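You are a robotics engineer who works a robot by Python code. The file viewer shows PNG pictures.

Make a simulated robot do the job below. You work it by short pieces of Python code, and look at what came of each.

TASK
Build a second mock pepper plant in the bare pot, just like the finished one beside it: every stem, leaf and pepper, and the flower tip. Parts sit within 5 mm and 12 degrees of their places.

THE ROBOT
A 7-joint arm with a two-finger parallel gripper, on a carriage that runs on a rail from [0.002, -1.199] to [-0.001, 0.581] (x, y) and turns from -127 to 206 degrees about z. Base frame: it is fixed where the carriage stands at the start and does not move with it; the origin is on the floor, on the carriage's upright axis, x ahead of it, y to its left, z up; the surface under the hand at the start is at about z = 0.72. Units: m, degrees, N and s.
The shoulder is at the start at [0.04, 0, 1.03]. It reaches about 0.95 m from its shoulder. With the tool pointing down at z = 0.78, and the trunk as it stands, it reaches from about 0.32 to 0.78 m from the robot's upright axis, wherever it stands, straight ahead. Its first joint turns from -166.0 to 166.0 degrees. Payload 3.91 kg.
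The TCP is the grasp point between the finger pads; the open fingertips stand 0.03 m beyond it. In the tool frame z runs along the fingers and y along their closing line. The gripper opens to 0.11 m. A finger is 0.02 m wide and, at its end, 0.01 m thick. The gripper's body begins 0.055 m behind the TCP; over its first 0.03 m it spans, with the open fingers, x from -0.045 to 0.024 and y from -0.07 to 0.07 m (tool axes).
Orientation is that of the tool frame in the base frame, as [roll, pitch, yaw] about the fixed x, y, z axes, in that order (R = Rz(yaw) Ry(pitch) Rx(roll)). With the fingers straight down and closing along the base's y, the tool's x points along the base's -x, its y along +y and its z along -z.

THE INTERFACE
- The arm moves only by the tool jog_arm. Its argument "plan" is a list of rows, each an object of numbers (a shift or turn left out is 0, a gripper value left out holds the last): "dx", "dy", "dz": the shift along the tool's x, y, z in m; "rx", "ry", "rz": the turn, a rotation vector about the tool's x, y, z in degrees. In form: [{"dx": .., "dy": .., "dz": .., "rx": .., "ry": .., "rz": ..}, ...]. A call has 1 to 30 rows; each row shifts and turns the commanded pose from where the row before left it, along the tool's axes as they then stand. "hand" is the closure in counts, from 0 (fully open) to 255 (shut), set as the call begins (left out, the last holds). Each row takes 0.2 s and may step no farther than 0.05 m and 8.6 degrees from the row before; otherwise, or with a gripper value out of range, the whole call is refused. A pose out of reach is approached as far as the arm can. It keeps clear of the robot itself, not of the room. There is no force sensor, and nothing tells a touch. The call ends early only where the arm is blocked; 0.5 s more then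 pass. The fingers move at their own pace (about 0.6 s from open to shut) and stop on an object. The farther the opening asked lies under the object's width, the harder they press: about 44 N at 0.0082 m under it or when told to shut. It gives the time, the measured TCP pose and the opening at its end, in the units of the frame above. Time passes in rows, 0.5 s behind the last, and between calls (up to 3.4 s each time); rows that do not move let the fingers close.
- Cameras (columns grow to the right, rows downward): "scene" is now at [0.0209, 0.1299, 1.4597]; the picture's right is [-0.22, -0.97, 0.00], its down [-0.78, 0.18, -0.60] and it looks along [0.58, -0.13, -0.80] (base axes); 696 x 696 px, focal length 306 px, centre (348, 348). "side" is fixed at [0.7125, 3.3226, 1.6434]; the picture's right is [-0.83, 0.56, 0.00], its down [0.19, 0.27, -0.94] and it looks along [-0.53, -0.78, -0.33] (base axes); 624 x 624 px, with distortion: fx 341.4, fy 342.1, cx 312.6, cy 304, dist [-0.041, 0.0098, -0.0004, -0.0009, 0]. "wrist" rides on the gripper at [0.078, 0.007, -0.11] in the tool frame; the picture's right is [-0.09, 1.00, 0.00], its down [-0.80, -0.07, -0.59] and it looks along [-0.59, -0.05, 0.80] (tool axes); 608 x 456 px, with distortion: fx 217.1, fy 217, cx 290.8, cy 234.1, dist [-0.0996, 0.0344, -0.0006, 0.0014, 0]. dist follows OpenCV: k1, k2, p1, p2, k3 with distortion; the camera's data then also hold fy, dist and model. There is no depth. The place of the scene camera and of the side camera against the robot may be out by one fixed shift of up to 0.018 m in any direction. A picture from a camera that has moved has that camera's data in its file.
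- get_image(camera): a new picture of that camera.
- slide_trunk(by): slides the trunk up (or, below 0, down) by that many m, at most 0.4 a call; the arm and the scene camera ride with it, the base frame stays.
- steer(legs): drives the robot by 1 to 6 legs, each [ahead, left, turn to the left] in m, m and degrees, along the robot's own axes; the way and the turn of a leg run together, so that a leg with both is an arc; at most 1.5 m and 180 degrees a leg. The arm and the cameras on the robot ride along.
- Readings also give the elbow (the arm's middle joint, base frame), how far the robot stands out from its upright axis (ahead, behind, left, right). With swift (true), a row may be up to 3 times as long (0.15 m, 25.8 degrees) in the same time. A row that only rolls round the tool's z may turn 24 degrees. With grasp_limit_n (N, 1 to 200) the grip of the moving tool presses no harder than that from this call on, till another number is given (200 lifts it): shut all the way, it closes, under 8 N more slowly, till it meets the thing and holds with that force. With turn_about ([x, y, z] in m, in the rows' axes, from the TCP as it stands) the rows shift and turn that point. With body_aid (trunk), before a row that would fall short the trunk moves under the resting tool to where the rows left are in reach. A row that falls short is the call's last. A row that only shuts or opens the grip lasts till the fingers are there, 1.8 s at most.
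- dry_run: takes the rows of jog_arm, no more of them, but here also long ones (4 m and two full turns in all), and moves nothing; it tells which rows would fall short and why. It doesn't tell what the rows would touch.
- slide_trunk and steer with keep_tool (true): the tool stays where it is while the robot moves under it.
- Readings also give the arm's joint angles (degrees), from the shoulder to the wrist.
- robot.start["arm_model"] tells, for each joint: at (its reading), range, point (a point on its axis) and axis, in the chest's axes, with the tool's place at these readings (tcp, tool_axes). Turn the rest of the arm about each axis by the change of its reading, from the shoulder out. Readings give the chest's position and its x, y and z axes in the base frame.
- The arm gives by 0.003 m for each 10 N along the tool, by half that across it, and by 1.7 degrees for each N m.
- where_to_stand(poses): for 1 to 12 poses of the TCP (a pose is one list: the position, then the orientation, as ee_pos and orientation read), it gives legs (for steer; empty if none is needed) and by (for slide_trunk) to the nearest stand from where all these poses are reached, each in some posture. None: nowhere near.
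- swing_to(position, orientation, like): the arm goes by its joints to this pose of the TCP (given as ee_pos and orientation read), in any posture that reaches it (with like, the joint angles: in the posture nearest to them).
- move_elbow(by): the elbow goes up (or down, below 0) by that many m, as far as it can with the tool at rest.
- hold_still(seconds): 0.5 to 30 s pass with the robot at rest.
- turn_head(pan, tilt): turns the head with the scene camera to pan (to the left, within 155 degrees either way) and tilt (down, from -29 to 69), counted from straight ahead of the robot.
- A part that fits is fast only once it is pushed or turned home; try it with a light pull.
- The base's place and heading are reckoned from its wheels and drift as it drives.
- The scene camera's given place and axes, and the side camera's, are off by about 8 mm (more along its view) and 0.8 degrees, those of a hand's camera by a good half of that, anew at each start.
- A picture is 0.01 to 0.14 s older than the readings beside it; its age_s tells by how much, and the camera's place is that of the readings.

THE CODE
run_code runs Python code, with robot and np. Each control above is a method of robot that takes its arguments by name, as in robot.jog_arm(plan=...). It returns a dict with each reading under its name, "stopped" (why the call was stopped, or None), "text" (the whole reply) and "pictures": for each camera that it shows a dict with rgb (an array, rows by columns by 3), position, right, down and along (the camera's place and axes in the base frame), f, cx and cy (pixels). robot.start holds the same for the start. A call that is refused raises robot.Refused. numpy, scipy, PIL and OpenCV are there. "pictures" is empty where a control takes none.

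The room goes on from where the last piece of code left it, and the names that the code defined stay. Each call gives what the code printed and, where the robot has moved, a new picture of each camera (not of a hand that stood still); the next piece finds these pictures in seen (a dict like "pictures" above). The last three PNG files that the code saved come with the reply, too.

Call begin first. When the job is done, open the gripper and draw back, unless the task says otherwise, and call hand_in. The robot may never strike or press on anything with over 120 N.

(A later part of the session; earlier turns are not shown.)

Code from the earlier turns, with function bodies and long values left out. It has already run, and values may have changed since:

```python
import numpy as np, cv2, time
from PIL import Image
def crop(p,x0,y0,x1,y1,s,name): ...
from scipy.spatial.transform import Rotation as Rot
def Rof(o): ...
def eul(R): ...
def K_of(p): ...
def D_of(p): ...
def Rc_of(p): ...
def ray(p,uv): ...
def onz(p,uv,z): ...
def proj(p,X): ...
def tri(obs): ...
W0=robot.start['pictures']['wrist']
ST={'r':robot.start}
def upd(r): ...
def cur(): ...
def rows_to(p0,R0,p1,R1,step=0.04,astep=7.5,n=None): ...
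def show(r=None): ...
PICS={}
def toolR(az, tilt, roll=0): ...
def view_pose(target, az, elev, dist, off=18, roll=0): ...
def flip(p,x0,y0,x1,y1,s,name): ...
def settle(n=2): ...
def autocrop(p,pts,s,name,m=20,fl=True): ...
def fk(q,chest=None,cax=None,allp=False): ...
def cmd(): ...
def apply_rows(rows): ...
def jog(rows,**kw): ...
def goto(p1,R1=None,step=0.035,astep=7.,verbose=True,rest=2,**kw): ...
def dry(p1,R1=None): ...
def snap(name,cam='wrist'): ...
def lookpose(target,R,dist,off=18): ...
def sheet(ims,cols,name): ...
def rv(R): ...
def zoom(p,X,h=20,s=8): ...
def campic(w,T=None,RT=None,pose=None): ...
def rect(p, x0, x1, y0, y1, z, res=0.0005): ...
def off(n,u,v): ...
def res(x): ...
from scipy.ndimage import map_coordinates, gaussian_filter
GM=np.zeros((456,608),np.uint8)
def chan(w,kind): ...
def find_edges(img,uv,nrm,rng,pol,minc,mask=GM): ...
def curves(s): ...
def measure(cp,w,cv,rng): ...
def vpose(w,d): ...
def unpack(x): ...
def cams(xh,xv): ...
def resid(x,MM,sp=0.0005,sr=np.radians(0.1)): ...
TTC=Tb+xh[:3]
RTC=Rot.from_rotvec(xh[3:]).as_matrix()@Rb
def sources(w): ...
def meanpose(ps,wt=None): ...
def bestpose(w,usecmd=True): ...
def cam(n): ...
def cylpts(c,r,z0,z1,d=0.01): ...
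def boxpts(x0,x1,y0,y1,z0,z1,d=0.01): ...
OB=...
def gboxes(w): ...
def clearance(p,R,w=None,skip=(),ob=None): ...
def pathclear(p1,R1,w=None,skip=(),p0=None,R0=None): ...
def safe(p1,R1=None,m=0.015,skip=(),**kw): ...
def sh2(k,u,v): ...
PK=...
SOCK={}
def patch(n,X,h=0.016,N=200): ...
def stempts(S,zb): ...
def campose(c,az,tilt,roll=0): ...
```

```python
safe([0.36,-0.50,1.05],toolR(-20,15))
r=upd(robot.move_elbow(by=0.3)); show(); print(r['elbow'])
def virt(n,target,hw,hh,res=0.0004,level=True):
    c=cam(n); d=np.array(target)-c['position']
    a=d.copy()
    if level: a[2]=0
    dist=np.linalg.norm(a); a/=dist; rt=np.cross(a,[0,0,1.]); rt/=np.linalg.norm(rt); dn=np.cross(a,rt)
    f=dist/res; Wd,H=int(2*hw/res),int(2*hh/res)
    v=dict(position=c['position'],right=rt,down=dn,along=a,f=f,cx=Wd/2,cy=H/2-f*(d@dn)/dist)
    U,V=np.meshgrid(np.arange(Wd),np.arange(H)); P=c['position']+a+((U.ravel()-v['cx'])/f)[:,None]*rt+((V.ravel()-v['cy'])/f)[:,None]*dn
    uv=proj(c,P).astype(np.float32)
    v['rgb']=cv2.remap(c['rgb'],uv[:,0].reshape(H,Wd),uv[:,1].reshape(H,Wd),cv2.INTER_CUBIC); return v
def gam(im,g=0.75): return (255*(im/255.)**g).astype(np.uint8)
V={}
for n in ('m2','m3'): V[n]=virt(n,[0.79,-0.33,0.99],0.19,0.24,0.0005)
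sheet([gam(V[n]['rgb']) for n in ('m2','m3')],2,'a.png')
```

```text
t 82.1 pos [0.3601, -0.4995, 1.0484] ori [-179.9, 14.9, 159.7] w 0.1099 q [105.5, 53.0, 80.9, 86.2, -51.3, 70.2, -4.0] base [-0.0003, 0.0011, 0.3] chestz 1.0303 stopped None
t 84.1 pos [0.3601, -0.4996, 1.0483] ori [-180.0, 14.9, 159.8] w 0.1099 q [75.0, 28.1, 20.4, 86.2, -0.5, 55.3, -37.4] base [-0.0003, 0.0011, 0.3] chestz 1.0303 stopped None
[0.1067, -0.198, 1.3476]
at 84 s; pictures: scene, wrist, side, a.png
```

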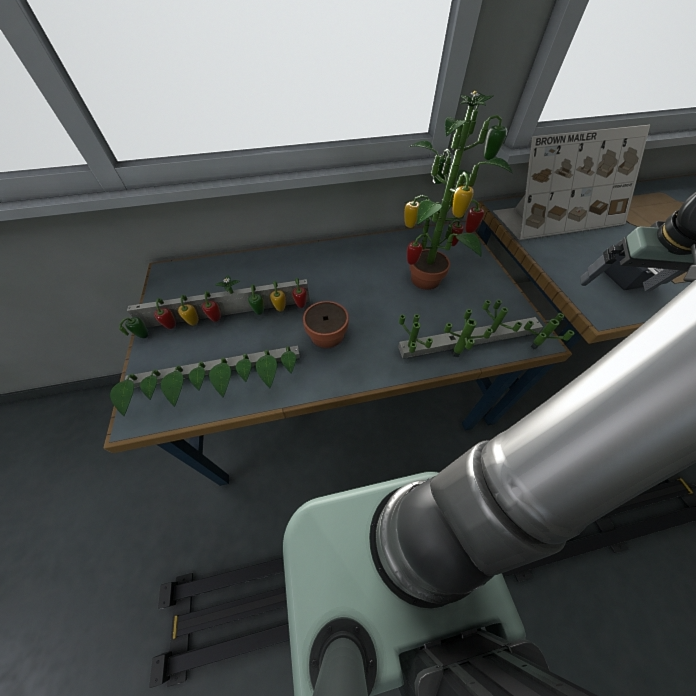

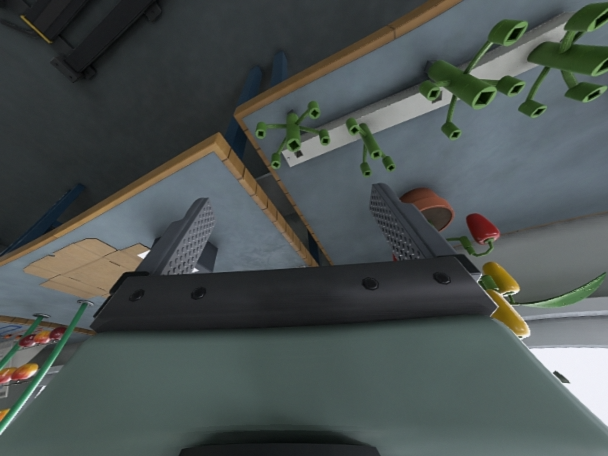

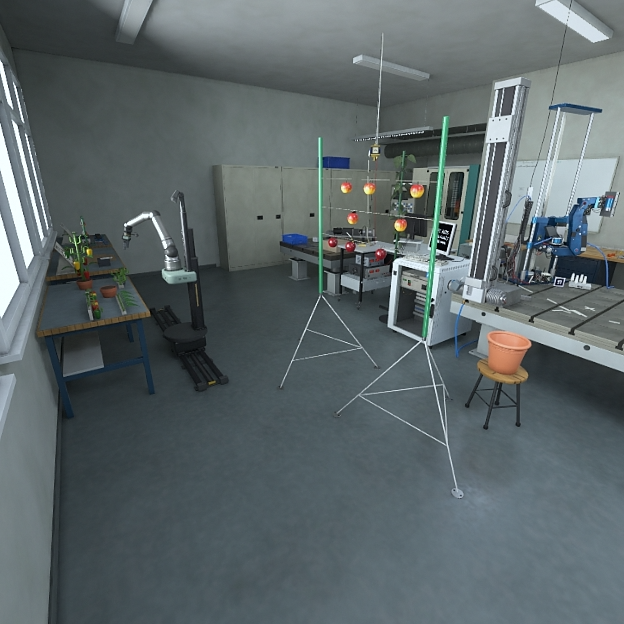

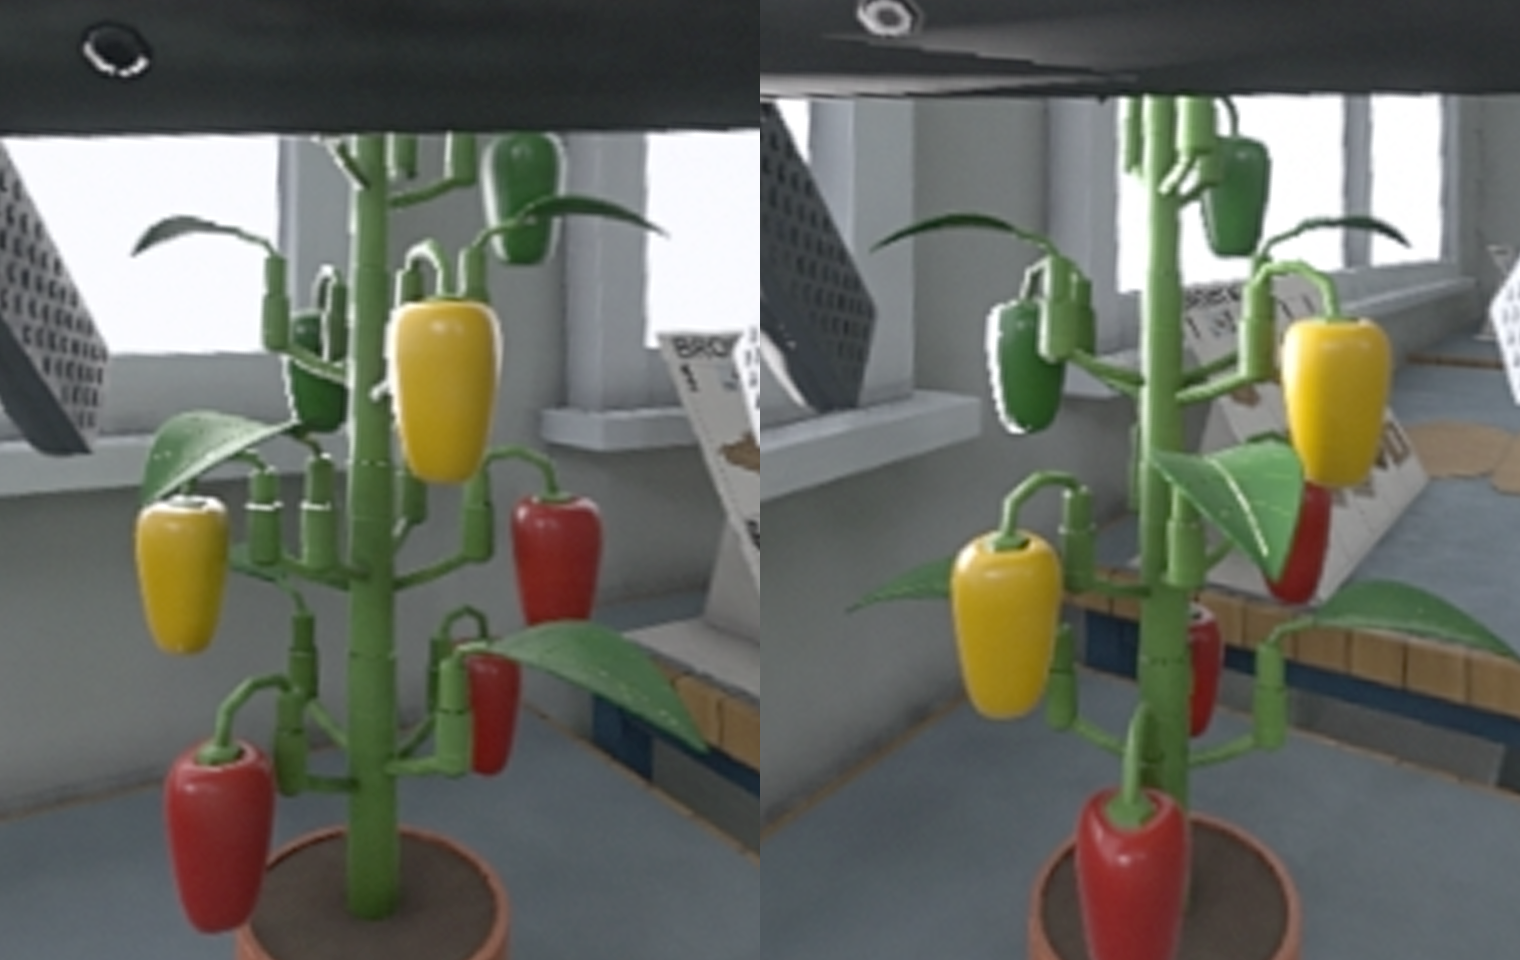

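```python
def colimg(w):
    if '_C' not in w: w['_C']=(255*(w['rgb']/255.)**0.8).astype(np.float32)
    return w['_C']
def find_edges_c(w,uv,nrm,rng,minc=4,mask=None):
    img=colimg(w); ts=np.arange(-rng-1.5,rng+1.51,0.25); tg=np.stack([-nrm[:,1],nrm[:,0]],1); prof=0
    for o in (-0.6,0,0.6):
        P=(uv[:,None,:]+ts[None,:,None]*nrm[:,None,:]+o*tg[:,None,:]).astype(np.float32)
        prof=prof+cv2.remap(img,P[...,0],P[...,1],cv2.INTER_CUBIC,borderMode=cv2.BORDER_REPLICATE)/3
    g=np.linalg.norm(gaussian_filter(prof,(0,2.0,0),order=(0,1,0))*4,axis=2)
    g=g[:,6:-6]; tt=ts[6:-6]; k=g.argmax(1); ok=(k>0)&(k<len(tt)-1); k=np.clip(k,1,len(tt)-2); i=np.arange(len(k))
    a,b,c=g[i,k-1],g[i,k],g[i,k+1]; t=tt[k]+0.125*(a-c)/np.where(np.abs(a-2*b+c)>1e-6,a-2*b+c,-1)
    E=uv+t[:,None]*nrm; H,Wd=img.shape[:2]
    ok&=(b>minc)&(uv[:,0]>3+rng)&(uv[:,0]<Wd-4-rng)&(uv[:,1]>3+rng)&(uv[:,1]<H-4-rng)
    if mask is not None: ok&=mask[np.clip(E[:,1],0,H-1).astype(int),np.clip(E[:,0],0,Wd-1).astype(int)]==0
    return E,ok,b
def fproj(c,X):
    Xc=(X-c['position'])@np.array([c['right'],c['down'],c['along']]).T
    x=Xc[:,0]/Xc[:,2]; y=Xc[:,1]/Xc[:,2]; k1,k2,p1,p2,k3=D_of(c); r2=x*x+y*y; f=1+k1*r2+k2*r2*r2
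    return np.stack([c['f']*(x*f+2*p1*x*y+p2*(r2+2*x*x))+c['cx'],c.get('fy',c['f'])*(y*f+p1*(r2+2*y*y)+2*p2*x*y)+c['cy']],1)
# cylinder: dict(top=xyz, ax=unit up axis, h, r, parts)
def cyl_samples(cy,o):
    ax=cy.get('ax',np.array([0,0,1.])); top=cy['top']; h=cy['h']; r=cy['r']; rb=cy.get('rb',r); parts=cy.get('parts','stb')
    d=o-top; d=d-ax*(d@ax); D=np.linalg.norm(d); e1=d/D; e2=np.cross(ax,e1); P=[];T=[]
    ph=np.arccos(min(r/D,0.999))
    if 's' in parts:
        ts=np.linspace(0.1,0.9,cy.get('ns',6))
        for sg in (1,-1):
            n=np.cos(ph)*e1+sg*np.sin(ph)*e2; P.append(top-np.outer(ts*h,ax)+np.outer(r+(rb-r)*ts,n)); T.append(np.tile(ax,(len(ts),1)))
    def arc(c,rr,a):
        P.append(c+rr*(np.outer(np.cos(a),e1)+np.outer(np.sin(a),e2))); T.append(np.outer(-np.sin(a),e1)+np.outer(np.cos(a),e2))
    if 't' in parts: arc(top,r,np.linspace(0,2*np.pi,16,endpoint=False))
    if 'f' in parts: arc(top,r,np.linspace(np.pi/2,1.5*np.pi,9))
    if 'n' in parts: arc(top,r,np.linspace(-1,1,7))
    if 'b' in parts: arc(top-h*ax,rb,np.linspace(-1.1,1.1,7))
    return (np.concatenate(P),np.concatenate(T)) if P else (np.zeros((0,3)),np.zeros((0,3)))
def occluded(P,o,cyls,skip=None,pad=0.0008):
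    occ=np.zeros(len(P),bool); d=o-P; d/=np.linalg.norm(d,axis=1)[:,None]
    ts=np.r_[np.arange(0.002,0.03,0.002),np.arange(0.03,0.2,0.004)]; Q=P[:,None,:]+ts[None,:,None]*d[:,None,:]
    for j,cy in enumerate(cyls):
        ax=cy.get('ax',np.array([0,0,1.])); e=Q-cy['top']; z=e@ax; rr=np.linalg.norm(e-z[...,None]*ax,axis=2)
        pd=-0.0007 if j==skip else pad
        occ|=((z<pd)&(z>-cy['h']-pd)&(rr<cy['r']+pd)).any(1)
    return occ
def devcam(c,d):
    R=Rot.from_rotvec(d[3:]).as_matrix(); q=dict(c); q['position']=c['position']+d[:3]
    for k in ('right','down','along'): q[k]=R@c[k]
    return q
def gmask(w):
    return w.get('mask',GM if w.get('cam')=='wrist' else None)
def fitcyl(model,x0,names,prior=None,rngs=(3,2,1.5),sp=0.0004,sr=0.1,occl=(),maxd=0.45,verbose=True,maxang=1.5,nfev=8):
    x0=np.array(x0,float); n=len(x0); base=[cam(k) for k in names]; x=np.r_[x0,np.zeros(6*len(names))]
    prior=np.full(n,0.01) if prior is None else np.array(prior,float); sv=np.tile([sp]*3+[np.radians(sr)]*3,len(names))
    def vres(cyls,c,M):
        if not M: return np.zeros(0)
        P=np.concatenate([cyl_samples(cyls[j],c['position'])[0][idx] for j,idx,E,nn in M])
        return ((fproj(c,P)-np.concatenate([m[2] for m in M]))*np.concatenate([m[3] for m in M])).sum(1)/0.4
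    for rng in rngs:
        cyls=model(x[:n]); MM=[]
        for i,k in enumerate(names):
            c=devcam(base[i],x[n+6*i:n+6*i+6]); w=PICS[k] if isinstance(k,str) else k; M=[]
            for j,cy in enumerate(cyls):
                P,T=cyl_samples(cy,c['position'])
                if not len(P): continue
                Xc=(P-c['position'])@Rc_of(c); vis=(Xc[:,2]>0.03)&(np.hypot(Xc[:,0],Xc[:,1])<maxang*Xc[:,2])&(np.linalg.norm(Xc,axis=1)<maxd)
                if not vis.any(): continue
                vis&=~occluded(P,c['position'],list(cyls)+list(occl),j); idx=np.where(vis)[0]
                if not len(idx): continue
                uv=fproj(c,P[idx]); t=fproj(c,P[idx]+1e-4*T[idx])-uv; t/=np.linalg.norm(t,axis=1)[:,None]; nn=np.stack([-t[:,1],t[:,0]],1)
                E,ok,b=find_edges_c(w,uv,nn,rng,mask=gmask(w))
                if ok.any(): M.append((j,idx[ok],E[ok],nn[ok]))
            MM.append(M)
        def F(x):
            cyls=model(x[:n]); return np.concatenate([vres(cyls,devcam(base[i],x[n+6*i:n+6*i+6]),MM[i]) for i in range(len(names))])
        for it in range(nfev):
            r0=F(x); J=np.zeros((len(r0),len(x))); st=np.r_[0,np.cumsum([sum(len(m[1]) for m in M) for M in MM])]
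            for a in range(n):
                y=x.copy(); y[a]+=1e-5; J[:,a]=(F(y)-r0)/1e-5
            for a in range(6):
                y=x.copy(); y[n+a::6]+=1e-5; dr=(F(y)-r0)/1e-5
                for i in range(len(names)): J[st[i]:st[i+1],n+6*i+a]=dr[st[i]:st[i+1]]
            pw=1/np.r_[prior,sv]**2; xr=np.r_[x0,np.zeros(len(sv))]; dx=np.zeros(len(x))
            for k in range(10):
                rr=r0+J@dx; wt=1/(1+(rr/1.2)**2); H=J.T@(J*wt[:,None])+np.diag(pw); dx=-np.linalg.solve(H,J.T@(wt*r0)+pw*(x-xr))
            x=x+dx
            if np.abs(dx).max()<2e-4 or it>=1: break
    r0=F(x); sd=np.sqrt(np.diag(np.linalg.inv(H)))[:n]
    if verbose: print('fit n',len(r0),'med px',round(np.median(np.abs(r0))*0.4,3))
    FIT['cams']={(k if isinstance(k,str) else k['name']):devcam(base[i],x[n+6*i:n+6*i+6]) for i,k in enumerate(names)}; FIT['dev']=x[n:].reshape(-1,6); FIT['MM']=MM; FIT['cyls']=model(x[:n]); FIT['sd']=sd
    return x[:n]
FIT={}
def overlay(c,cyls,X,h=40,s=6,occl=True,extra=None):
    u,v=fproj(c,np.atleast_2d(X))[0]; im=zoom(c,X,h,s).copy()
    for j,cy in enumerate(cyls):
        P,T=cyl_samples(cy,c['position'])
        if not len(P): continue
        if occl: P=P[~occluded(P,c['position'],cyls,j)]
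        for a in (fproj(c,P)-[u-h,v-h])*s:
            if abs(a).max()<1e4: cv2.circle(im,(int(round(a[0])),int(round(a[1]))),1,(255,0,0),-1)
    if extra is not None:
        for a in (fproj(c,np.atleast_2d(extra))-[u-h,v-h])*s: cv2.circle(im,(int(round(a[0])),int(round(a[1]))),1,(255,255,0),-1)
    return im
KS=sorted(SOCK)
def kit(x):
    out=[]; P=x[:3*len(KS)].reshape(-1,3); e=x[3*len(KS):]
    for k,p in zip(KS,P):
        if k[1]=='0':
            i='ABCD'.index(k[0]); out.append(dict(top=p,r=e[2+i],h=e[6+i],ns=14))
        else: out.append(dict(top=p,r=e[0],h=e[1]))
    return out
x0=np.r_[np.array([SOCK[k] for k in KS]).ravel(),0.0077,0.024,0.0093,0.0115,0.0083,0.0105,0.089,0.12,0.088,0.09]
t0=time.time(); TN_=['t0','t1','t2','t3','t7','t8','t9','t10','t11']
xk=fitcyl(kit,x0,TN_,rngs=(2.5,2,1.5)); print(time.time()-t0)
for k,p in zip(KS,xk[:3*len(KS)].reshape(-1,3)):
    SOCK[k]=p; d=p-SOCK[k[0]+'0']; print(k,p,'r %.1f az %.1f dz %.1f'%(np.hypot(*d[:2])*1e3,np.degrees(np.arctan2(d[1],d[0])),d[2]*1e3))
print(xk[3*len(KS):]); print(np.c_[FIT['dev'][:,:3]*1e3,np.degrees(FIT['dev'][:,3:])].round(2))
sheet([overlay(FIT['cams'][n],FIT['cyls'],SOCK[k]-[0,0,0.05],75,5) for n,k in (('t9','B0'),('t11','D0'))],2,'a.png')
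```

```text
fit n 3964 med px 0.227
26.24651312828064
A0 [ 0.4903 -0.161   0.8385] r 0.0 az 0.0 dz 0.0
A1 [ 0.4452 -0.1821  0.8265] r 49.9 az -154.9 dz -12.0
A2 [ 0.4451 -0.1398  0.8184] r 49.9 az 155.0 dz -20.1
A3 [ 0.5357 -0.1819  0.8185] r 50.0 az -24.8 dz -20.0
A4 [ 0.5355 -0.1397  0.8266] r 49.9 az 25.2 dz -11.9
B0 [ 0.4498 -0.2865  0.8635] r 0.0 az 0.0 dz 0.0
B1 [ 0.4036 -0.2675  0.8516] r 50.0 az 157.6 dz -11.9
B2 [ 0.4686 -0.2403  0.8434] r 49.9 az 67.9 dz -20.1
B3 [ 0.4961 -0.3055  0.8514] r 50.0 az -22.3 dz -12.1
B4 [ 0.4307 -0.3328  0.8427] r 50.0 az -112.5 dz -20.8
C0 [ 0.4912 -0.4109  0.8384] r 0.0 az 0.0 dz 0.0
C1 [ 0.4461 -0.4321  0.8264] r 49.8 az -154.8 dz -12.0
C2 [ 0.5364 -0.3898  0.8263] r 49.9 az 25.0 dz -12.1
C3 [ 0.5384 -0.428   0.818 ] r 50.2 az -20.0 dz -20.3
D0 [ 0.4264 -0.5192  0.8337] r 0.0 az 0.0 dz 0.0
D1 [ 0.4016 -0.476   0.8216] r 49.9 az 119.8 dz -12.0
D2 [ 0.4516 -0.4761  0.8135] r 49.9 az 59.6 dz -20.2
D3 [ 0.4515 -0.5626  0.8215] r 50.1 az -59.9 dz -12.2
D4 [ 0.3979 -0.56    0.8137] r 49.8 az -124.9 dz -19.9
[0.0076 0.025  0.0095 0.0117 0.0085 0.0106 0.0898 0.1198 0.0894 0.0895]
[[-0.68 -0.17  0.18  0.02  0.13  0.05]
 [ 0.25 -0.16  0.49 -0.02 -0.02 -0.03]
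 [ 0.09  0.01 -0.01  0.13 -0.08 -0.04]
 [ 0.32  0.16 -0.11  0.   -0.04 -0.09]
 [-0.31  0.34 -0.04  0.05 -0.02 -0.03]
 [-0.11  0.02 -0.45  0.1  -0.06 -0.01]
 [ 0.35  0.06 -0.07  0.13 -0.02  0.09]
 [ 0.45 -0.38  0.11  0.15 -0.04 -0.12]
 [-0.37  0.12 -0.16  0.23 -0.01 -0.08]]
at 84 s; pictures: a.png
```

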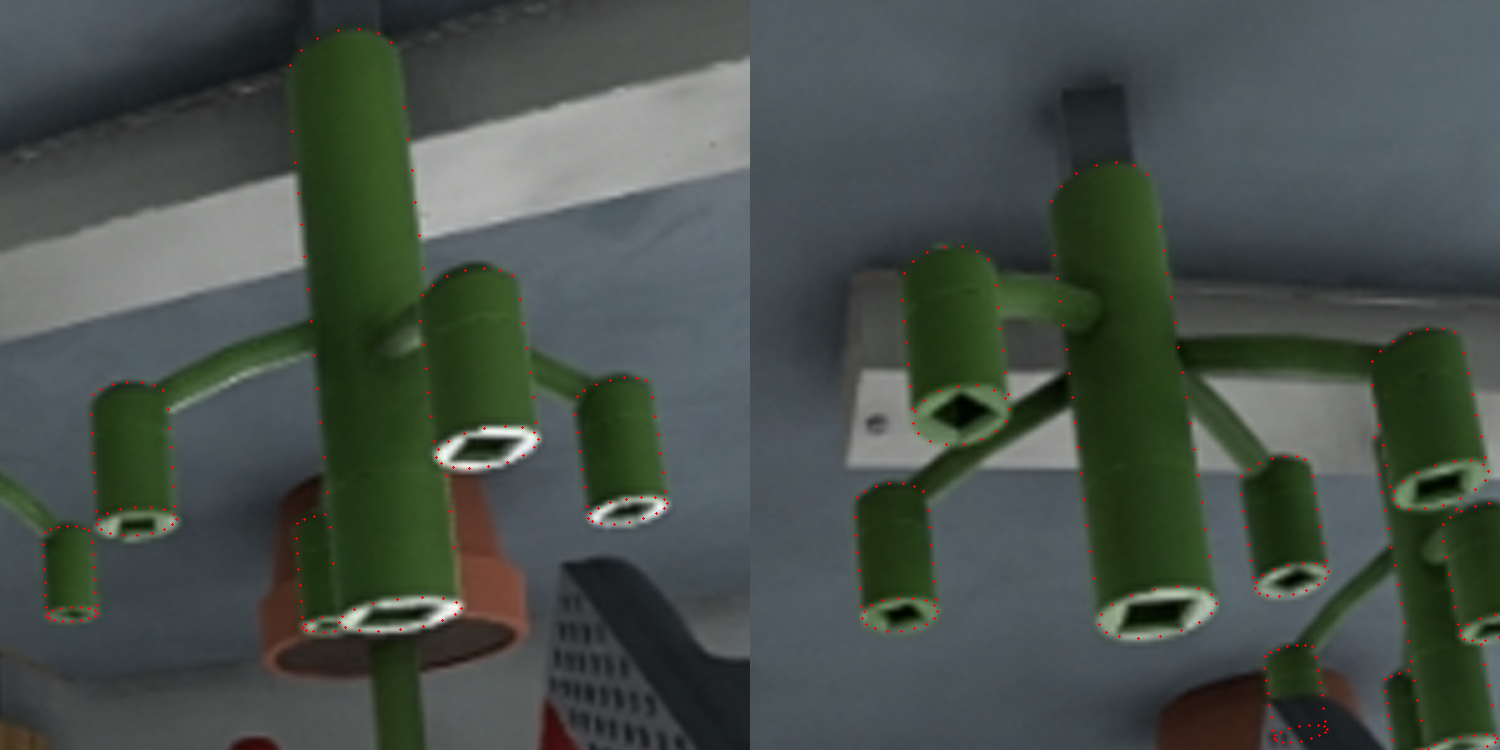

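```python
def t2(a,b): return tri([(V['m2'],a),(V['m3'],(b[0]-760,b[1]))])
Xs,e=t2((371,655),(1163,660)); print('joint',Xs,e)
Xs2,e=t2((369,263),(1160,257)); print('joint3',Xs2,e)
MC=(Xs[:2]+Xs2[:2])/2
for nm,a,b in [('Bleaf1',(303,655),(1062,672)),('Bleaf2',(455,708),(1270,688)),('Dyel',(264,505),(1078,528)),('Dleaf',(318,500),(1185,522)),('Aleaf',(274,298),(1057,298)),('Ayel',(408,305),(1257,315)),
  ('Bred top',(220,752),(1132,810)),('Dyel top',(185,502),(1008,545)),('Dyel bot',(183,653),(1005,717)),('Ayel top',(445,303),(1333,322)),('Ayel bot',(443,483),(1338,485)),('Agreen bot',(320,430),(1028,432)),('Cgreen bot',(520,265),(1235,256)),
  ('Aleaf1 tip',(133,254),(873,247)),('Aleaf2 tip',(668,235),(1410,247)),('Dleaf tip',(142,508),(1272,583)),('Bred2 bot',(490,773),(1197,736))]:
    X,e=t2(a,b); d=X[:2]-MC; print(nm,X,'r %.1f az %.1f'%(np.hypot(*d)*1e3,np.degrees(np.arctan2(d[1],d[0]))%360),e)
for n in ('m1','m5'): V[n]=virt(n,[MC[0],MC[1],1.08],0.19,0.22,0.0005)
sheet([gam(V[n]['rgb']) for n in ('m1','m5')],2,'a.png')
```

```text
joint [ 0.769  -0.3155  0.9116] [[-0.1, 0.5], [0.0, -0.5]]
joint3 [ 0.7713 -0.316   1.0994] [[0.8, -5.5], [-0.9, 5.5]]
Bleaf1 [ 0.8156 -0.2989  0.8999] r 48.5 az 20.3 [[0.7, -2.2], [-0.2, 2.5]]
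Bleaf2 [ 0.7226 -0.3345  0.9016] r 51.1 az 201.6 [[0.1, -0.2], [0.0, 0.2]]
Dyel [ 0.7856 -0.2685  0.984 ] r 49.7 az 71.9 [[0.4, -1.2], [-0.1, 1.4]]
Dleaf [ 0.7374 -0.2767  0.9933] r 51.0 az 130.0 [[-0.2, 0.7], [0.1, -0.8]]
Aleaf [ 0.8051 -0.2798  1.0821] r 50.1 az 45.7 [[0.5, -2.8], [-0.5, 3.0]]
Ayel [ 0.7192 -0.3101  1.0763] r 51.2 az 173.8 [[0.4, -2.2], [-0.3, 2.1]]
Bred top [ 0.7385 -0.2354  0.896 ] r 86.3 az 111.5 [[0.4, -1.0], [0.0, 1.3]]
Dyel top [ 0.7964 -0.234   0.9859] r 85.9 az 72.2 [[0.1, -0.2], [-0.0, 0.2]]
Dyel bot [ 0.7973 -0.2332  0.916 ] r 86.9 az 71.8 [[-0.0, 0.1], [0.0, -0.1]]
Ayel top [ 0.6844 -0.3082  1.0756] r 86.1 az 175.0 [[0.2, -1.1], [-0.1, 1.0]]
Ayel bot [ 0.6815 -0.3059  1.0082] r 89.1 az 173.7 [[0.5, -2.3], [-0.1, 2.2]]
Agreen bot [ 0.8543 -0.3226  1.0085] r 84.4 az 355.3 [[-0.1, 0.5], [0.1, -0.6]]
Cgreen bot [ 0.7695 -0.3998  1.0996] r 84.1 az 269.6 [[0.4, -2.6], [-0.4, 2.3]]
Aleaf1 tip [ 0.8604 -0.2212  1.1059] r 130.7 az 46.3 [[0.4, -2.5], [-0.5, 3.0]]
Aleaf2 tip [ 0.6765 -0.4113  1.1057] r 133.8 az 225.6 [[0.3, -1.6], [-0.3, 1.3]]
Dleaf tip [ 0.6657 -0.1922  1.0109] r 161.8 az 130.2 [[0.4, -1.1], [-0.0, 1.3]]
Bred2 bot [ 0.7903 -0.3946  0.8296] r 81.4 az 284.3 [[0.0, -0.0], [0.0, 0.0]]
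at 84 s; pictures: a.png
```

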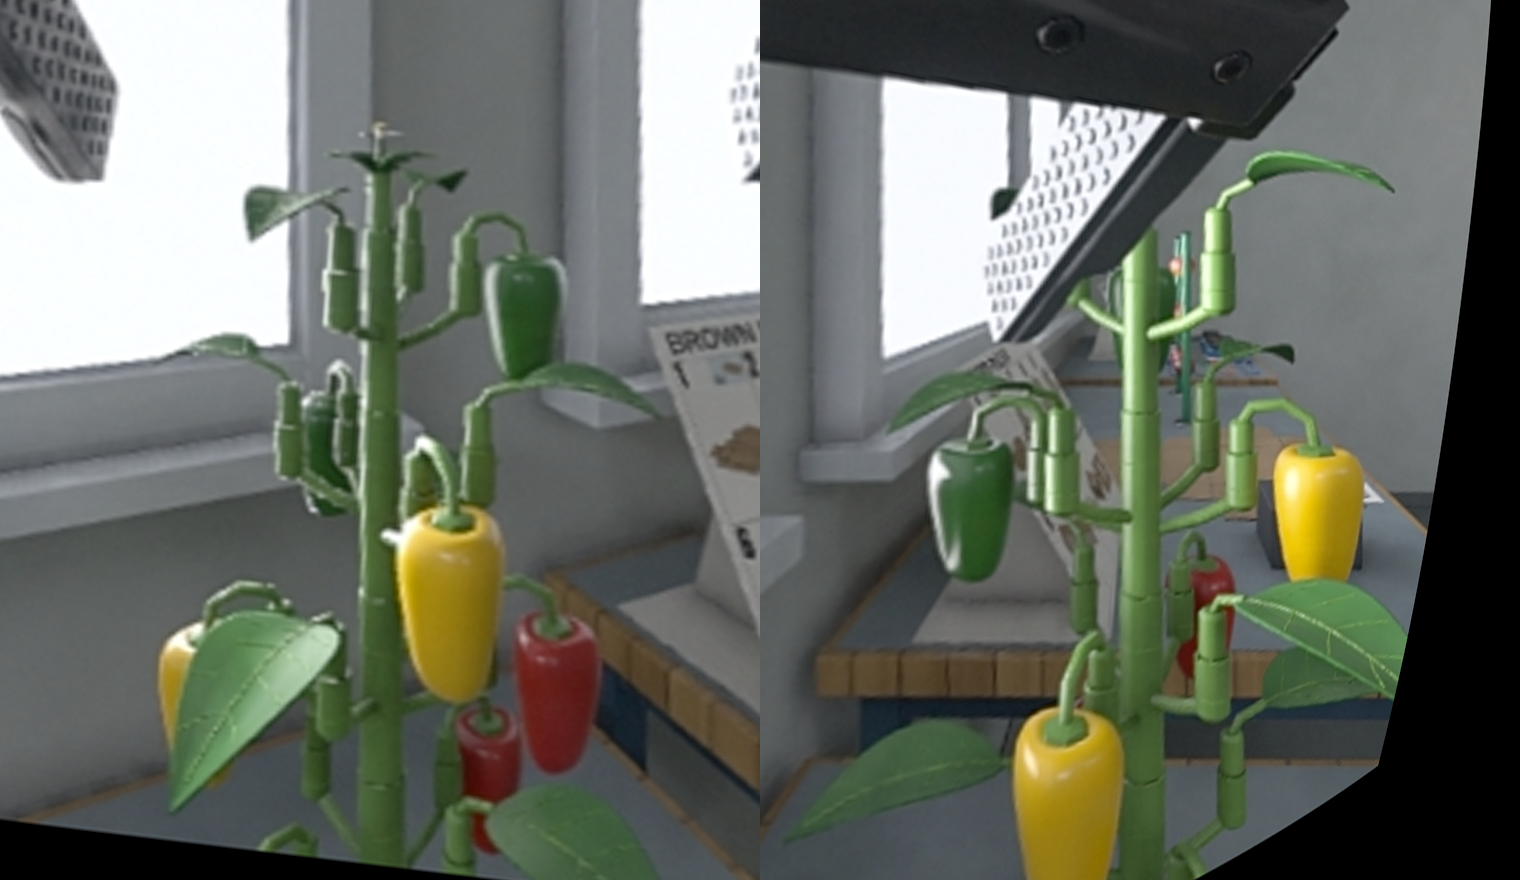

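```python
MC=np.array([0.770,-0.316]); OB['model']=np.r_[cylpts(MC,0.165,0.72,1.06,0.015),cylpts(MC,0.137,1.06,1.26,0.015)]
for i,(c,az,ti) in enumerate([([0.43,-0.50,1.06],0,58),([0.50,-0.60,1.10],15,58),([0.52,-0.56,1.27],15,55),([0.48,-0.33,1.33],-5,45)]):
    p,R=campose(c,az,ti)
    try:
        safe(p,R,rest=3,m=0.025); snap(f'm{i+7}'); print(ST['r']['elbow'])
    except RuntimeError as e: print(i,e)
ns=[n for n in ('m7','m8','m9','m10') if n in PICS]
for n,z in zip(ns,(1.0,1.0,1.12,1.12)): V[n]=virt(n,[MC[0],MC[1],z],0.19,0.18,0.0005)
sheet([gam(V[n]['rgb']) for n in ns],2,'a.png')
```

```text
t 86.1 pos [0.556, -0.5066, 1.0652] ori [180.0, 58.1, 179.7] w 0.1099 q [84.2, 48.9, 49.5, 76.8, 22.3, 31.8, -73.9] base [-0.0003, 0.0011, 0.3] chestz 1.0303 stopped None
[0.1001, -0.2967, 1.2599]
1 would fall short: row 9, 10 (row 9: the arm is stretched; short by 0.007 m and 1.0 degrees; no clear posture reaches the last pose from here; it does with the tool turned by [-15.0, -4.0, -25.0] degrees about the base axes; with body_aid the robot looks for a place from which the rows are in reach)
2 would fall short: row 7, 8, 9, 10 (row 7: the arm is stretched; short by 0.009 m and 1.0 degrees; no clear posture reaches the last pose from here; with body_aid the robot looks for a place from which the rows are in reach)
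3 clearance (0.005, 'model', 'fing+') to [ 0.604  -0.3481  1.3073]
at 86 s; pictures: scene, wrist, side, a.png
```

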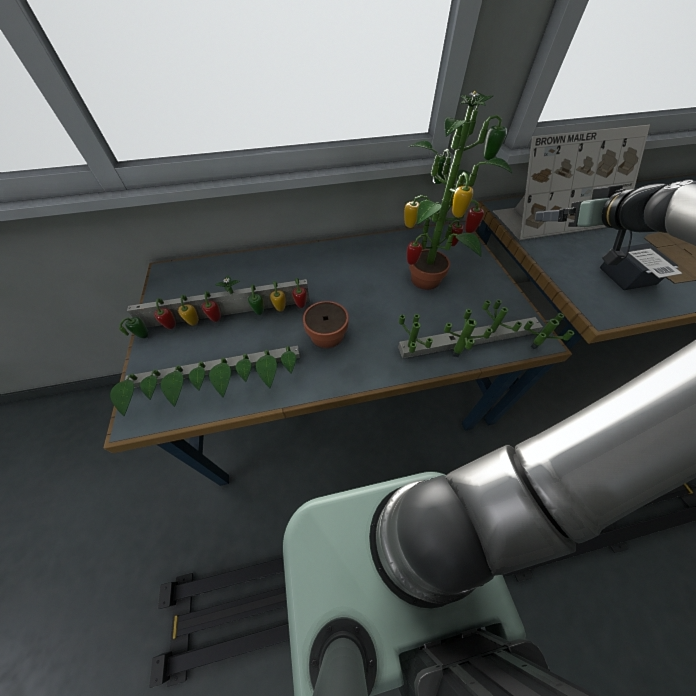

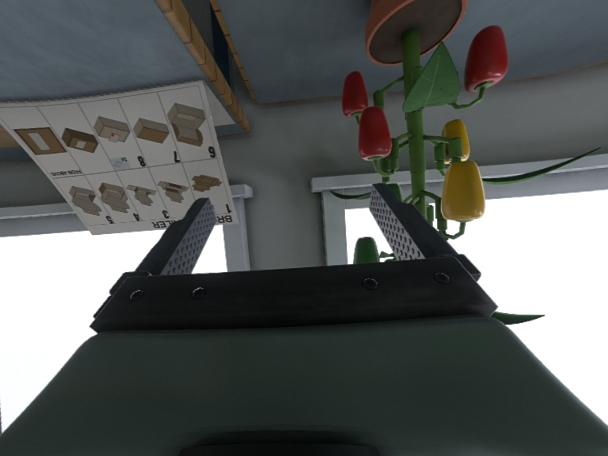

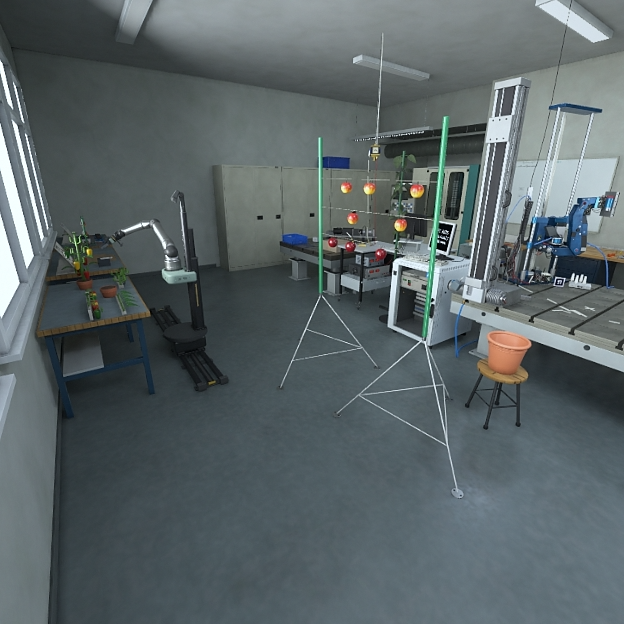

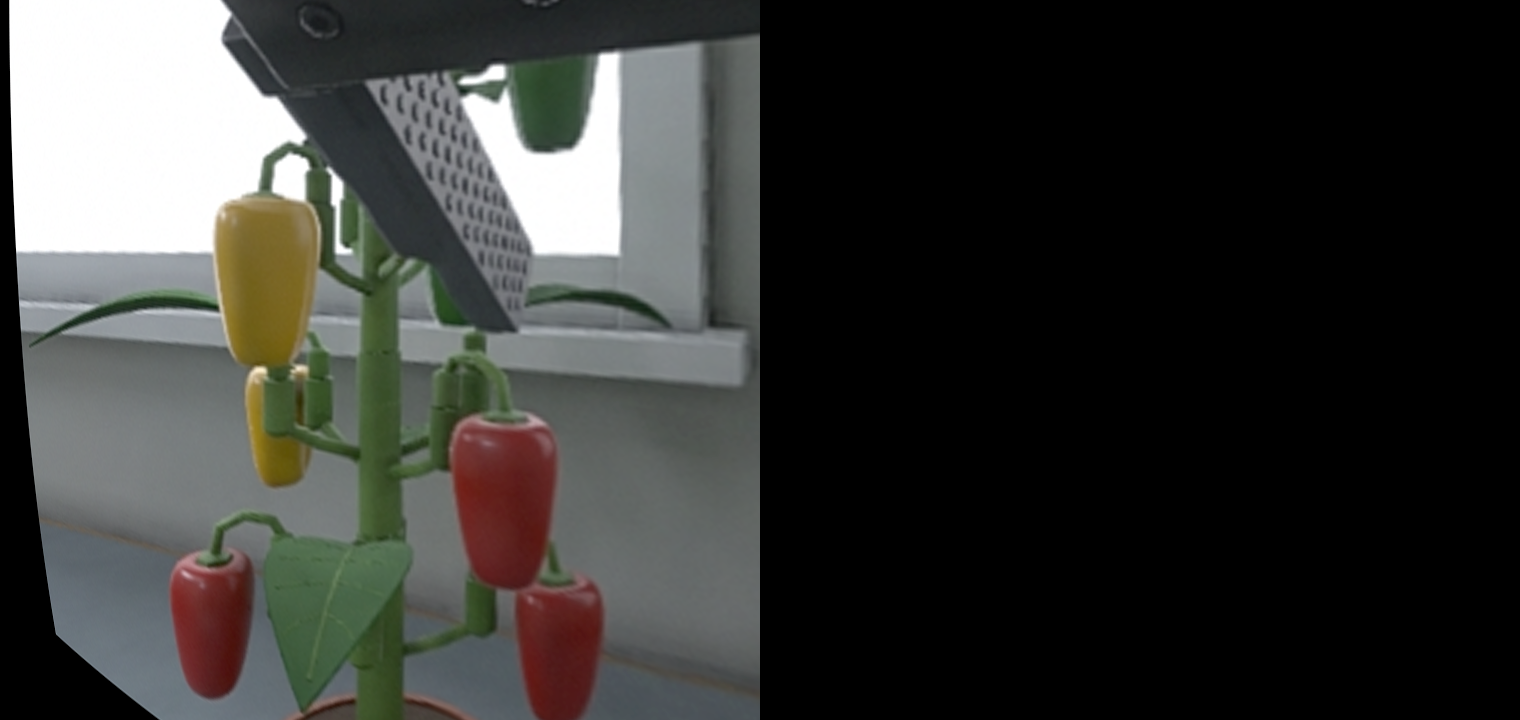

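```python
PLAN={'B':dict(z=0.120,r=0.0117,h=0.12,cups=[(0,'L'),(90,'red'),(180,'L'),(270,'red')]),
      'D':dict(z=0.210,r=0.0106,h=0.09,cups=[(50,'yellow'),(110,'L'),(227.5,'red'),(290,'L')]),
      'A':dict(z=0.300,r=0.0095,h=0.09,cups=[(25,'l'),(155,'yellow'),(205,'l'),(335,'green')]),
      'C':dict(z=0.390,r=0.0085,h=0.09,cups=[(115,'l'),(250,'green'),(295,'l')])}
def u2(a): return np.array([np.cos(np.radians(a)),np.sin(np.radians(a)),0.])
def modelplant(x):
    c=x[:3]; out=[]; i=0
    for s,d in PLAN.items():
        out.append(dict(top=c+[0,0,d['z']],r=d['r'],h=d['h'],ns=12,parts='s'))
        for az,t in d['cups']:
            a=az+21+np.degrees(x[6+i]); i+=1
            p=c+0.05*u2(a)+[0,0,d['z']-(0.012 if t in 'Ll' else 0.020)]
            out.append(dict(top=p,r=0.0076,h=0.025,parts='sb'))
            out.append(dict(top=p+[0,0,x[4]],r=x[3],h=x[4],parts='s',ns=5))
    return out
x0=np.r_[MC,0.794,0.0057,0.02,0,np.zeros(15)]
pep=[dict(top=np.r_[MC,0.794]+0.086*u2(az+21)+[0,0,d['z']-0.018],r=0.019,h=0.07) for d in PLAN.values() for az,t in d['cups'] if t not in 'Ll']
MN=['m1','m2','m3','m4','m5','m6','m7']
xm=fitcyl(modelplant,x0,MN,prior=np.r_[0.003,0.003,0.003,0.002,1e-5,1,np.full(15,0.1)],rngs=(2.5,2,1.5,1.2),occl=pep,maxd=0.6,sp=0.001,sr=0.2)
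print(xm[:5]); i=0
for s,d in PLAN.items():
    for az,t in d['cups']: print(s,t,az,round(az+21+np.degrees(xm[6+i]),1),'+-',round(np.degrees(FIT['sd'][6+i]),2)); i+=1
sheet([overlay(FIT['cams'][n],FIT['cyls'],[*MC,1.0],75,5)[::-1,::-1] for n in ('m2','m7')],2,'a.png')
```

```text
fit n 1914 med px 0.253
[ 0.7716 -0.3162  0.7942  0.006   0.02  ]
B L 0 20.2 +- 0.21
B red 90 109.6 +- 0.18
B L 180 201.0 +- 0.17
B red 270 289.7 +- 0.21
D yellow 50 70.8 +- 0.16
D L 110 130.0 +- 0.12
D red 227.5 245.2 +- 0.17
D L 290 311.0 +- 0.17
A l 25 45.1 +- 0.2
A yellow 155 175.0 +- 0.17
A l 205 225.4 +- 0.22
A green 335 356.1 +- 0.18
C l 115 135.4 +- 0.15
C green 250 270.0 +- 0.24
C l 295 315.6 +- 0.19
at 86 s; pictures: a.png
```

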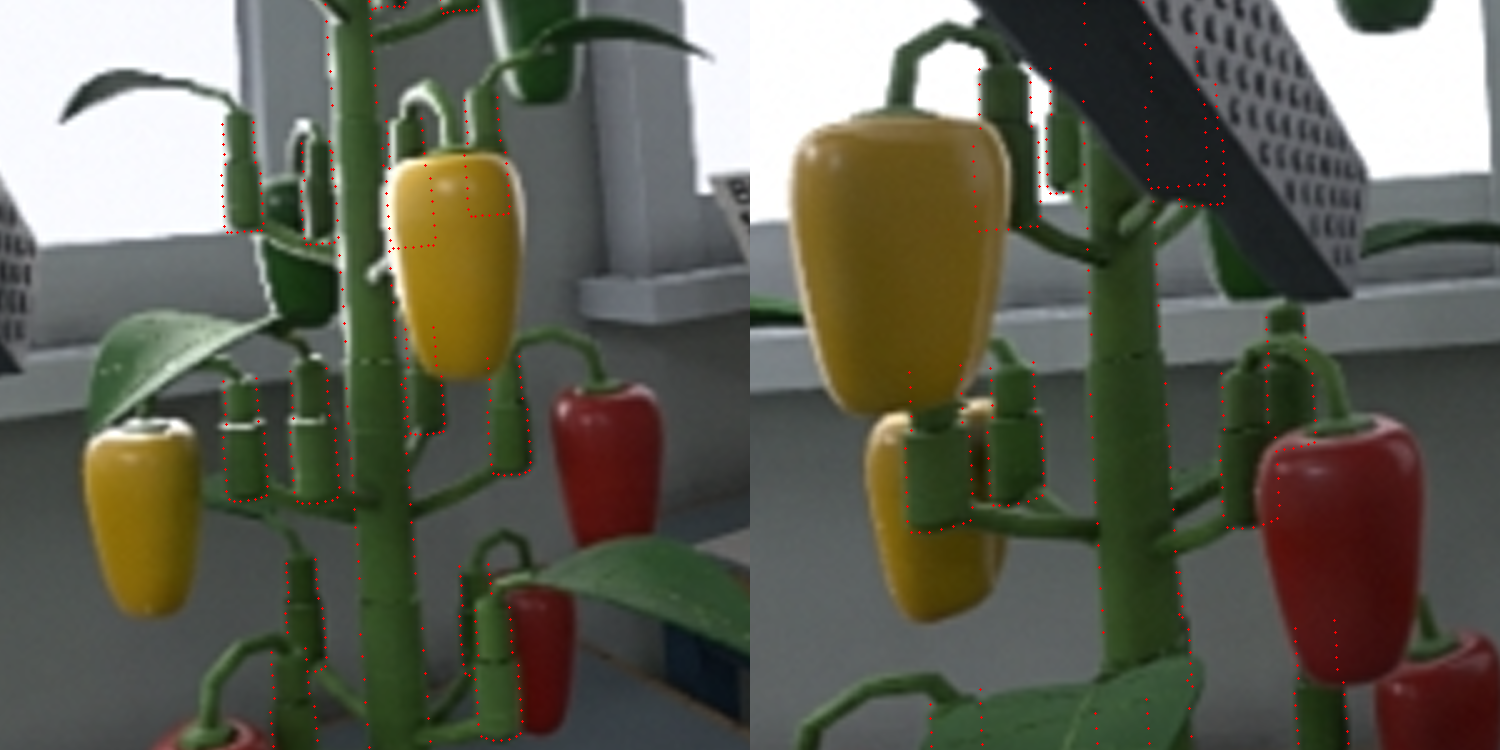

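```python
PLAN['D']['cups'][2]=(225,'red')
safe([0.45,-0.40,1.08],toolR(-10,20))
safe([0.50,0.0,1.03],toolR(0,0))
r=upd(robot.move_elbow(by=0.3)); show()
def grip(h,n=4,**kw):
    r=jog([{}]*n,hand=int(h),**kw); return r['gripper_width']
for h in (0,100,170,210,228,255):
    print(h,grip(h,5)); snap(f'g{h}')
def toolcam(w):
    q=dict(w); q['position']=TTC.copy(); q['right'],q['down'],q['along']=RTC[:,0],RTC[:,1],RTC[:,2]; return q
def fingerpts(w):
    P=[]
    for sg in (1,-1):
        for x_ in (-0.01,0.01): P+= [[x_,sg*w/2,z] for z in np.arange(-0.03,0.0301,0.005)]
        P+=[[0,sg*w/2,0.03]]
    return np.array(P)
sheet([overlay(toolcam(PICS[f'g{h}']),[],[0,0,0.01],55,5,extra=fingerpts(PICS[f'g{h}']['w'])) for h in (170,210,228,255)],2,'a.png')
```

```text
t 87.9 pos [0.4481, -0.4007, 1.0814] ori [179.9, 20.0, 169.7] w 0.1099 q [67.6, 21.8, 24.7, 91.7, 3.2, 51.9, -37.0] base [-0.0003, 0.0011, 0.3] chestz 1.0303 stopped None
t 90.8 pos [0.4976, -0.0011, 1.0325] ori [179.9, -0.1, 179.5] w 0.1099 q [29.6, 16.7, 34.9, 106.7, -10.9, 60.0, 10.2] base [-0.0003, 0.0011, 0.3] chestz 1.0304 stopped None
t 91.3 pos [0.4974, -0.0013, 1.0326] ori [179.9, -0.1, 179.5] w 0.1099 q [29.7, 16.7, 35.0, 106.8, -10.8, 60.0, 10.1] base [-0.0003, 0.0011, 0.3] chestz 1.0304 stopped None
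0 0.1099
100 0.0672
170 0.0362
210 0.019
228 0.0123
255 0.0
at 99 s; pictures: scene, wrist, side, a.png
```

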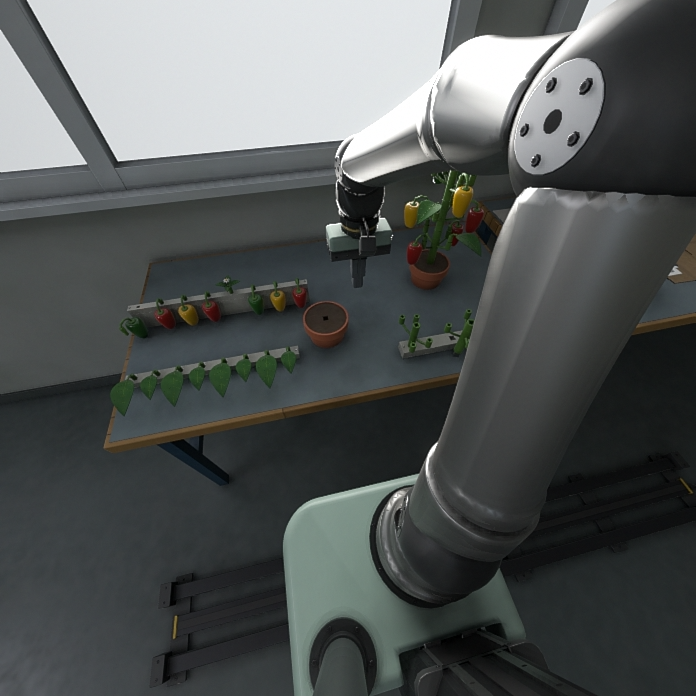

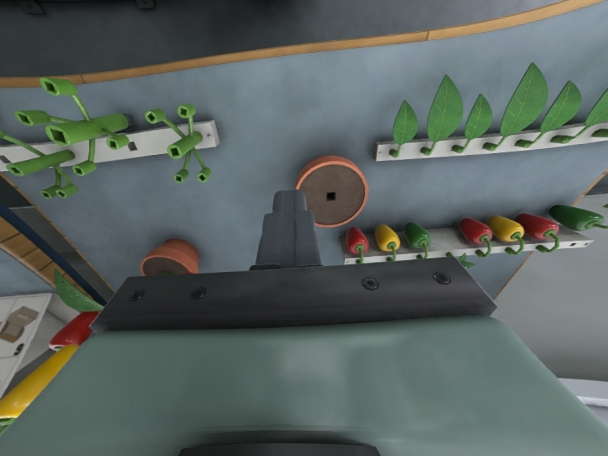

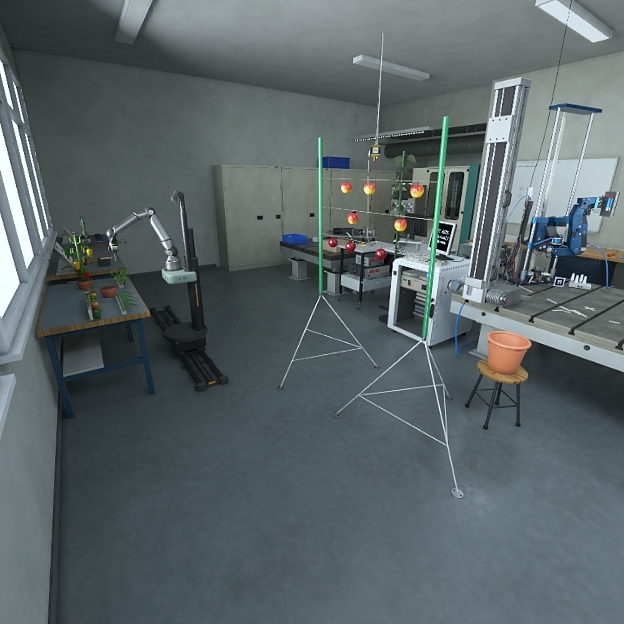

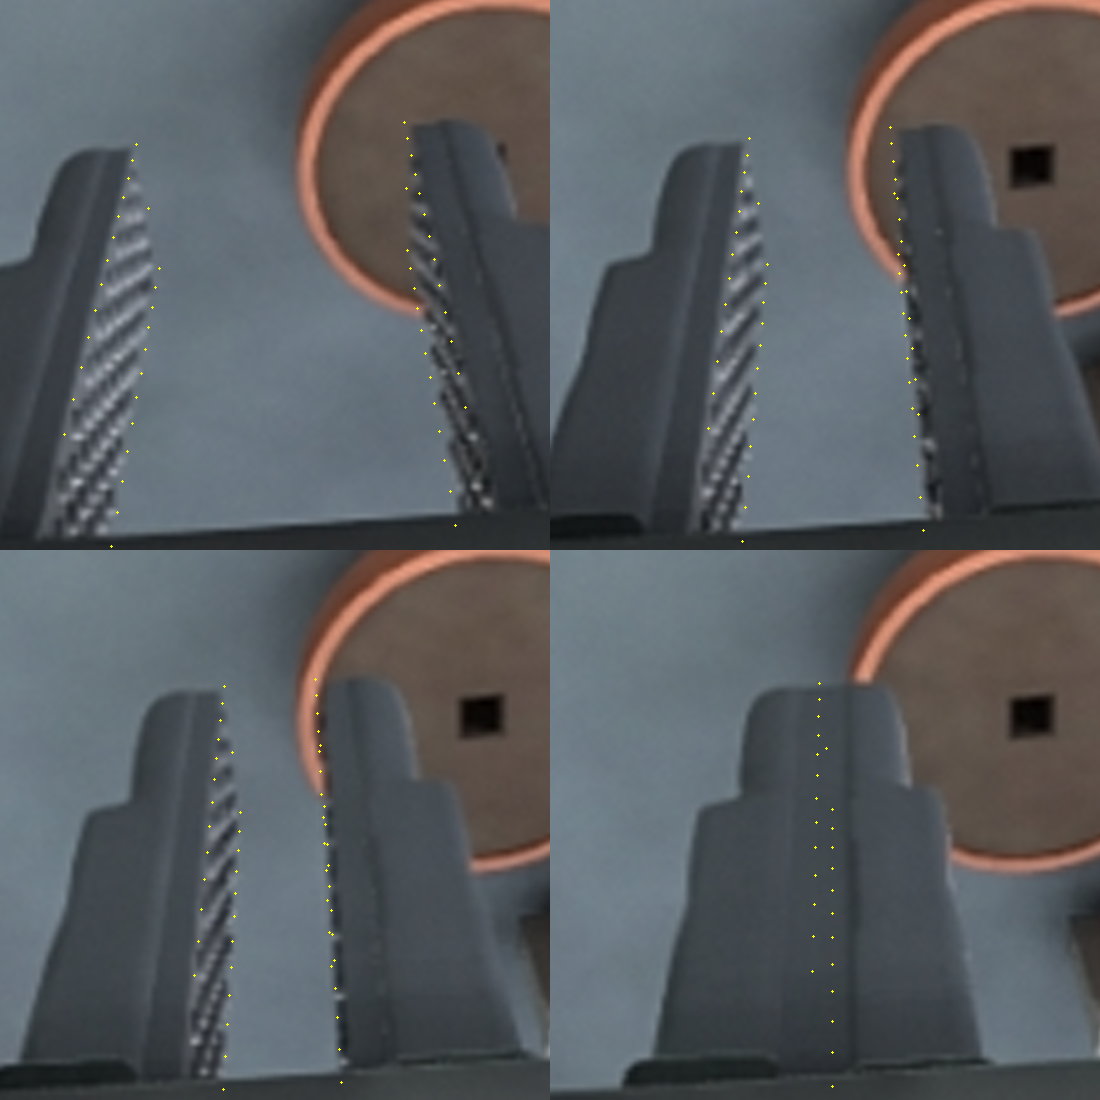

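```python
BODYM=np.zeros((456,608),np.uint8)
cv2.fillPoly(BODYM,[np.array([[0,456],[0,420],[88,325],[120,270],[197,267],[388,255],[462,252],[485,265],[503,310],[608,410],[608,456]])],1)
def fmask(wd):
    m=BODYM.copy(); c=toolcam(W0); h=wd/2
    for sg in (1,-1):
        for (t,z0,z1) in ((0.0105,0.0,0.0305),(0.0165,-0.055,0.006),(0.019,-0.055,-0.01)):
            P=np.array([[x_,sg*y_,z] for x_ in (-0.0105,0.0105) for y_ in (h,h+t) for z in np.linspace(z0,z1,4)])
            cv2.fillConvexPoly(m,cv2.convexHull(np.round(fproj(c,P)).astype(np.int32)),1)
    return cv2.dilate(m,np.ones((3,3),np.uint8))
def gmask(w):
    if w.get('cam')!='wrist': return None
    if 'mask' not in w: w['mask']=fmask(w['w'])
    return w['mask']
def measured(r=None):
    r=r or ST['r']; return meanpose([(np.array(r['ee_pos']),Rof(r['orientation'])),fk(r['joint angles'],np.array(r['chest position']),r['chest axes'])],[1,1.2])
def sync(g=0.35):
    ST['cmd']=meanpose([ST['cmd'],measured()],[1-g,g])
def lag():
    m=measured(); return ((m[0]-ST['cmd'][0])*1000).round(1),rv(m[1]@ST['cmd'][1].T).round(2)
print(lag()); sync(1.0)
def Rz(a): return Rot.from_euler('z',a,degrees=True).as_matrix()
def stem_cyls(s,top,R):
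    d=PLAN[s]; ax=R[:,2]; out=[dict(top=top,ax=ax,r=d['r'],h=d['h'],ns=14)]
    for az,t in d['cups']: out.append(dict(top=top+R@(0.05*u2(az)-[0,0,0.012 if t in 'Ll' else 0.020]),ax=ax,r=0.0076,h=0.025))
    return out
def branch_cyls(s,top,R):
    out=[]
    for az,t in PLAN[s]['cups']:
        dz=0.012 if t in 'Ll' else 0.020
        a=top+R@(0.05*u2(az)-[0,0,dz+0.022]); b=top+R@(0.008*u2(az)-[0,0,dz+0.041]); L=np.linalg.norm(a-b)
        out.append(dict(top=a,ax=(a-b)/L,r=0.004,h=L))
    return out
def fit_stem(s,top,R,names,pp=0.003,pt=0.3,py=3,**kw):
    mk=lambda x:(top+x[:3],Rot.from_rotvec(x[3:]*10).as_matrix()@R)
    pp=np.ones(3)*pp
    pr=np.r_[pp,np.radians([pt,pt,py])/10]
    x=fitcyl(lambda x:stem_cyls(s,*mk(x)),np.zeros(6),names,prior=pr,occl=branch_cyls(s,top,R)+list(kw.pop('occl',[])),**kw)
    print(' shift',(x[:3]*1e3).round(2),'rot',np.degrees(x[3:]*10).round(2),'sd',(FIT['sd'][:3]*1e3).round(2),np.degrees(FIT['sd'][3:]*10).round(2))
    return mk(x)
STEM={'B':(SOCK['B0'],Rz(-22.3)),'D':(SOCK['D0'],Rz(9.9)),'A':(SOCK['A0'],Rz(0)),'C':(SOCK['C0'],Rz(90))}
grip(168)
top,Rs=STEM['B']
safe(top+[0,0,0.12],toolR(-22.3,0)); sync()
safe(top+[0,0,0.05],toolR(-22.3,0),rest=3); print(lag()); sync(); w=snap('b1')
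tp,Rs2=fit_stem('B',top,Rs,['b1'],pp=[0.003,0.003,0.0004],pt=0.05,sp=1e-6,sr=1e-4)
Image.fromarray(overlay(FIT['cams']['b1'],FIT['cyls'],top-[0,0,0.03],90,5)).save('a.png')
```

```text
(array([-2.7, -1.1,  2.2]), array([ 0.12,  0.14, -0.14]))
t 103.0 pos [0.4519, -0.2851, 0.9822] ori [179.8, 0.1, 157.8] w 0.0378 q [53.0, 24.8, 23.2, 102.1, -11.4, 55.4, -3.0] base [-0.0003, 0.0011, 0.3] chestz 1.0305 stopped None
t 104.1 pos [0.4486, -0.2855, 0.9136] ori [179.8, 0.1, 157.8] w 0.0378 q [51.0, 30.6, 20.5, 105.5, -14.2, 46.3, -1.0] base [-0.0003, 0.0011, 0.3] chestz 1.0305 stopped None
(array([-0.1,  0.1, -0.3]), array([ 0.06, -0.14,  0.07]))
fit n 162 med px 0.315
 shift [-1.08  0.65  0.59] rot [ 0.05 -0.02  0.25] sd [0.07 0.05 0.19] [0.05 0.05 0.06]
at 104 s; pictures: scene, wrist, side, a.png
```

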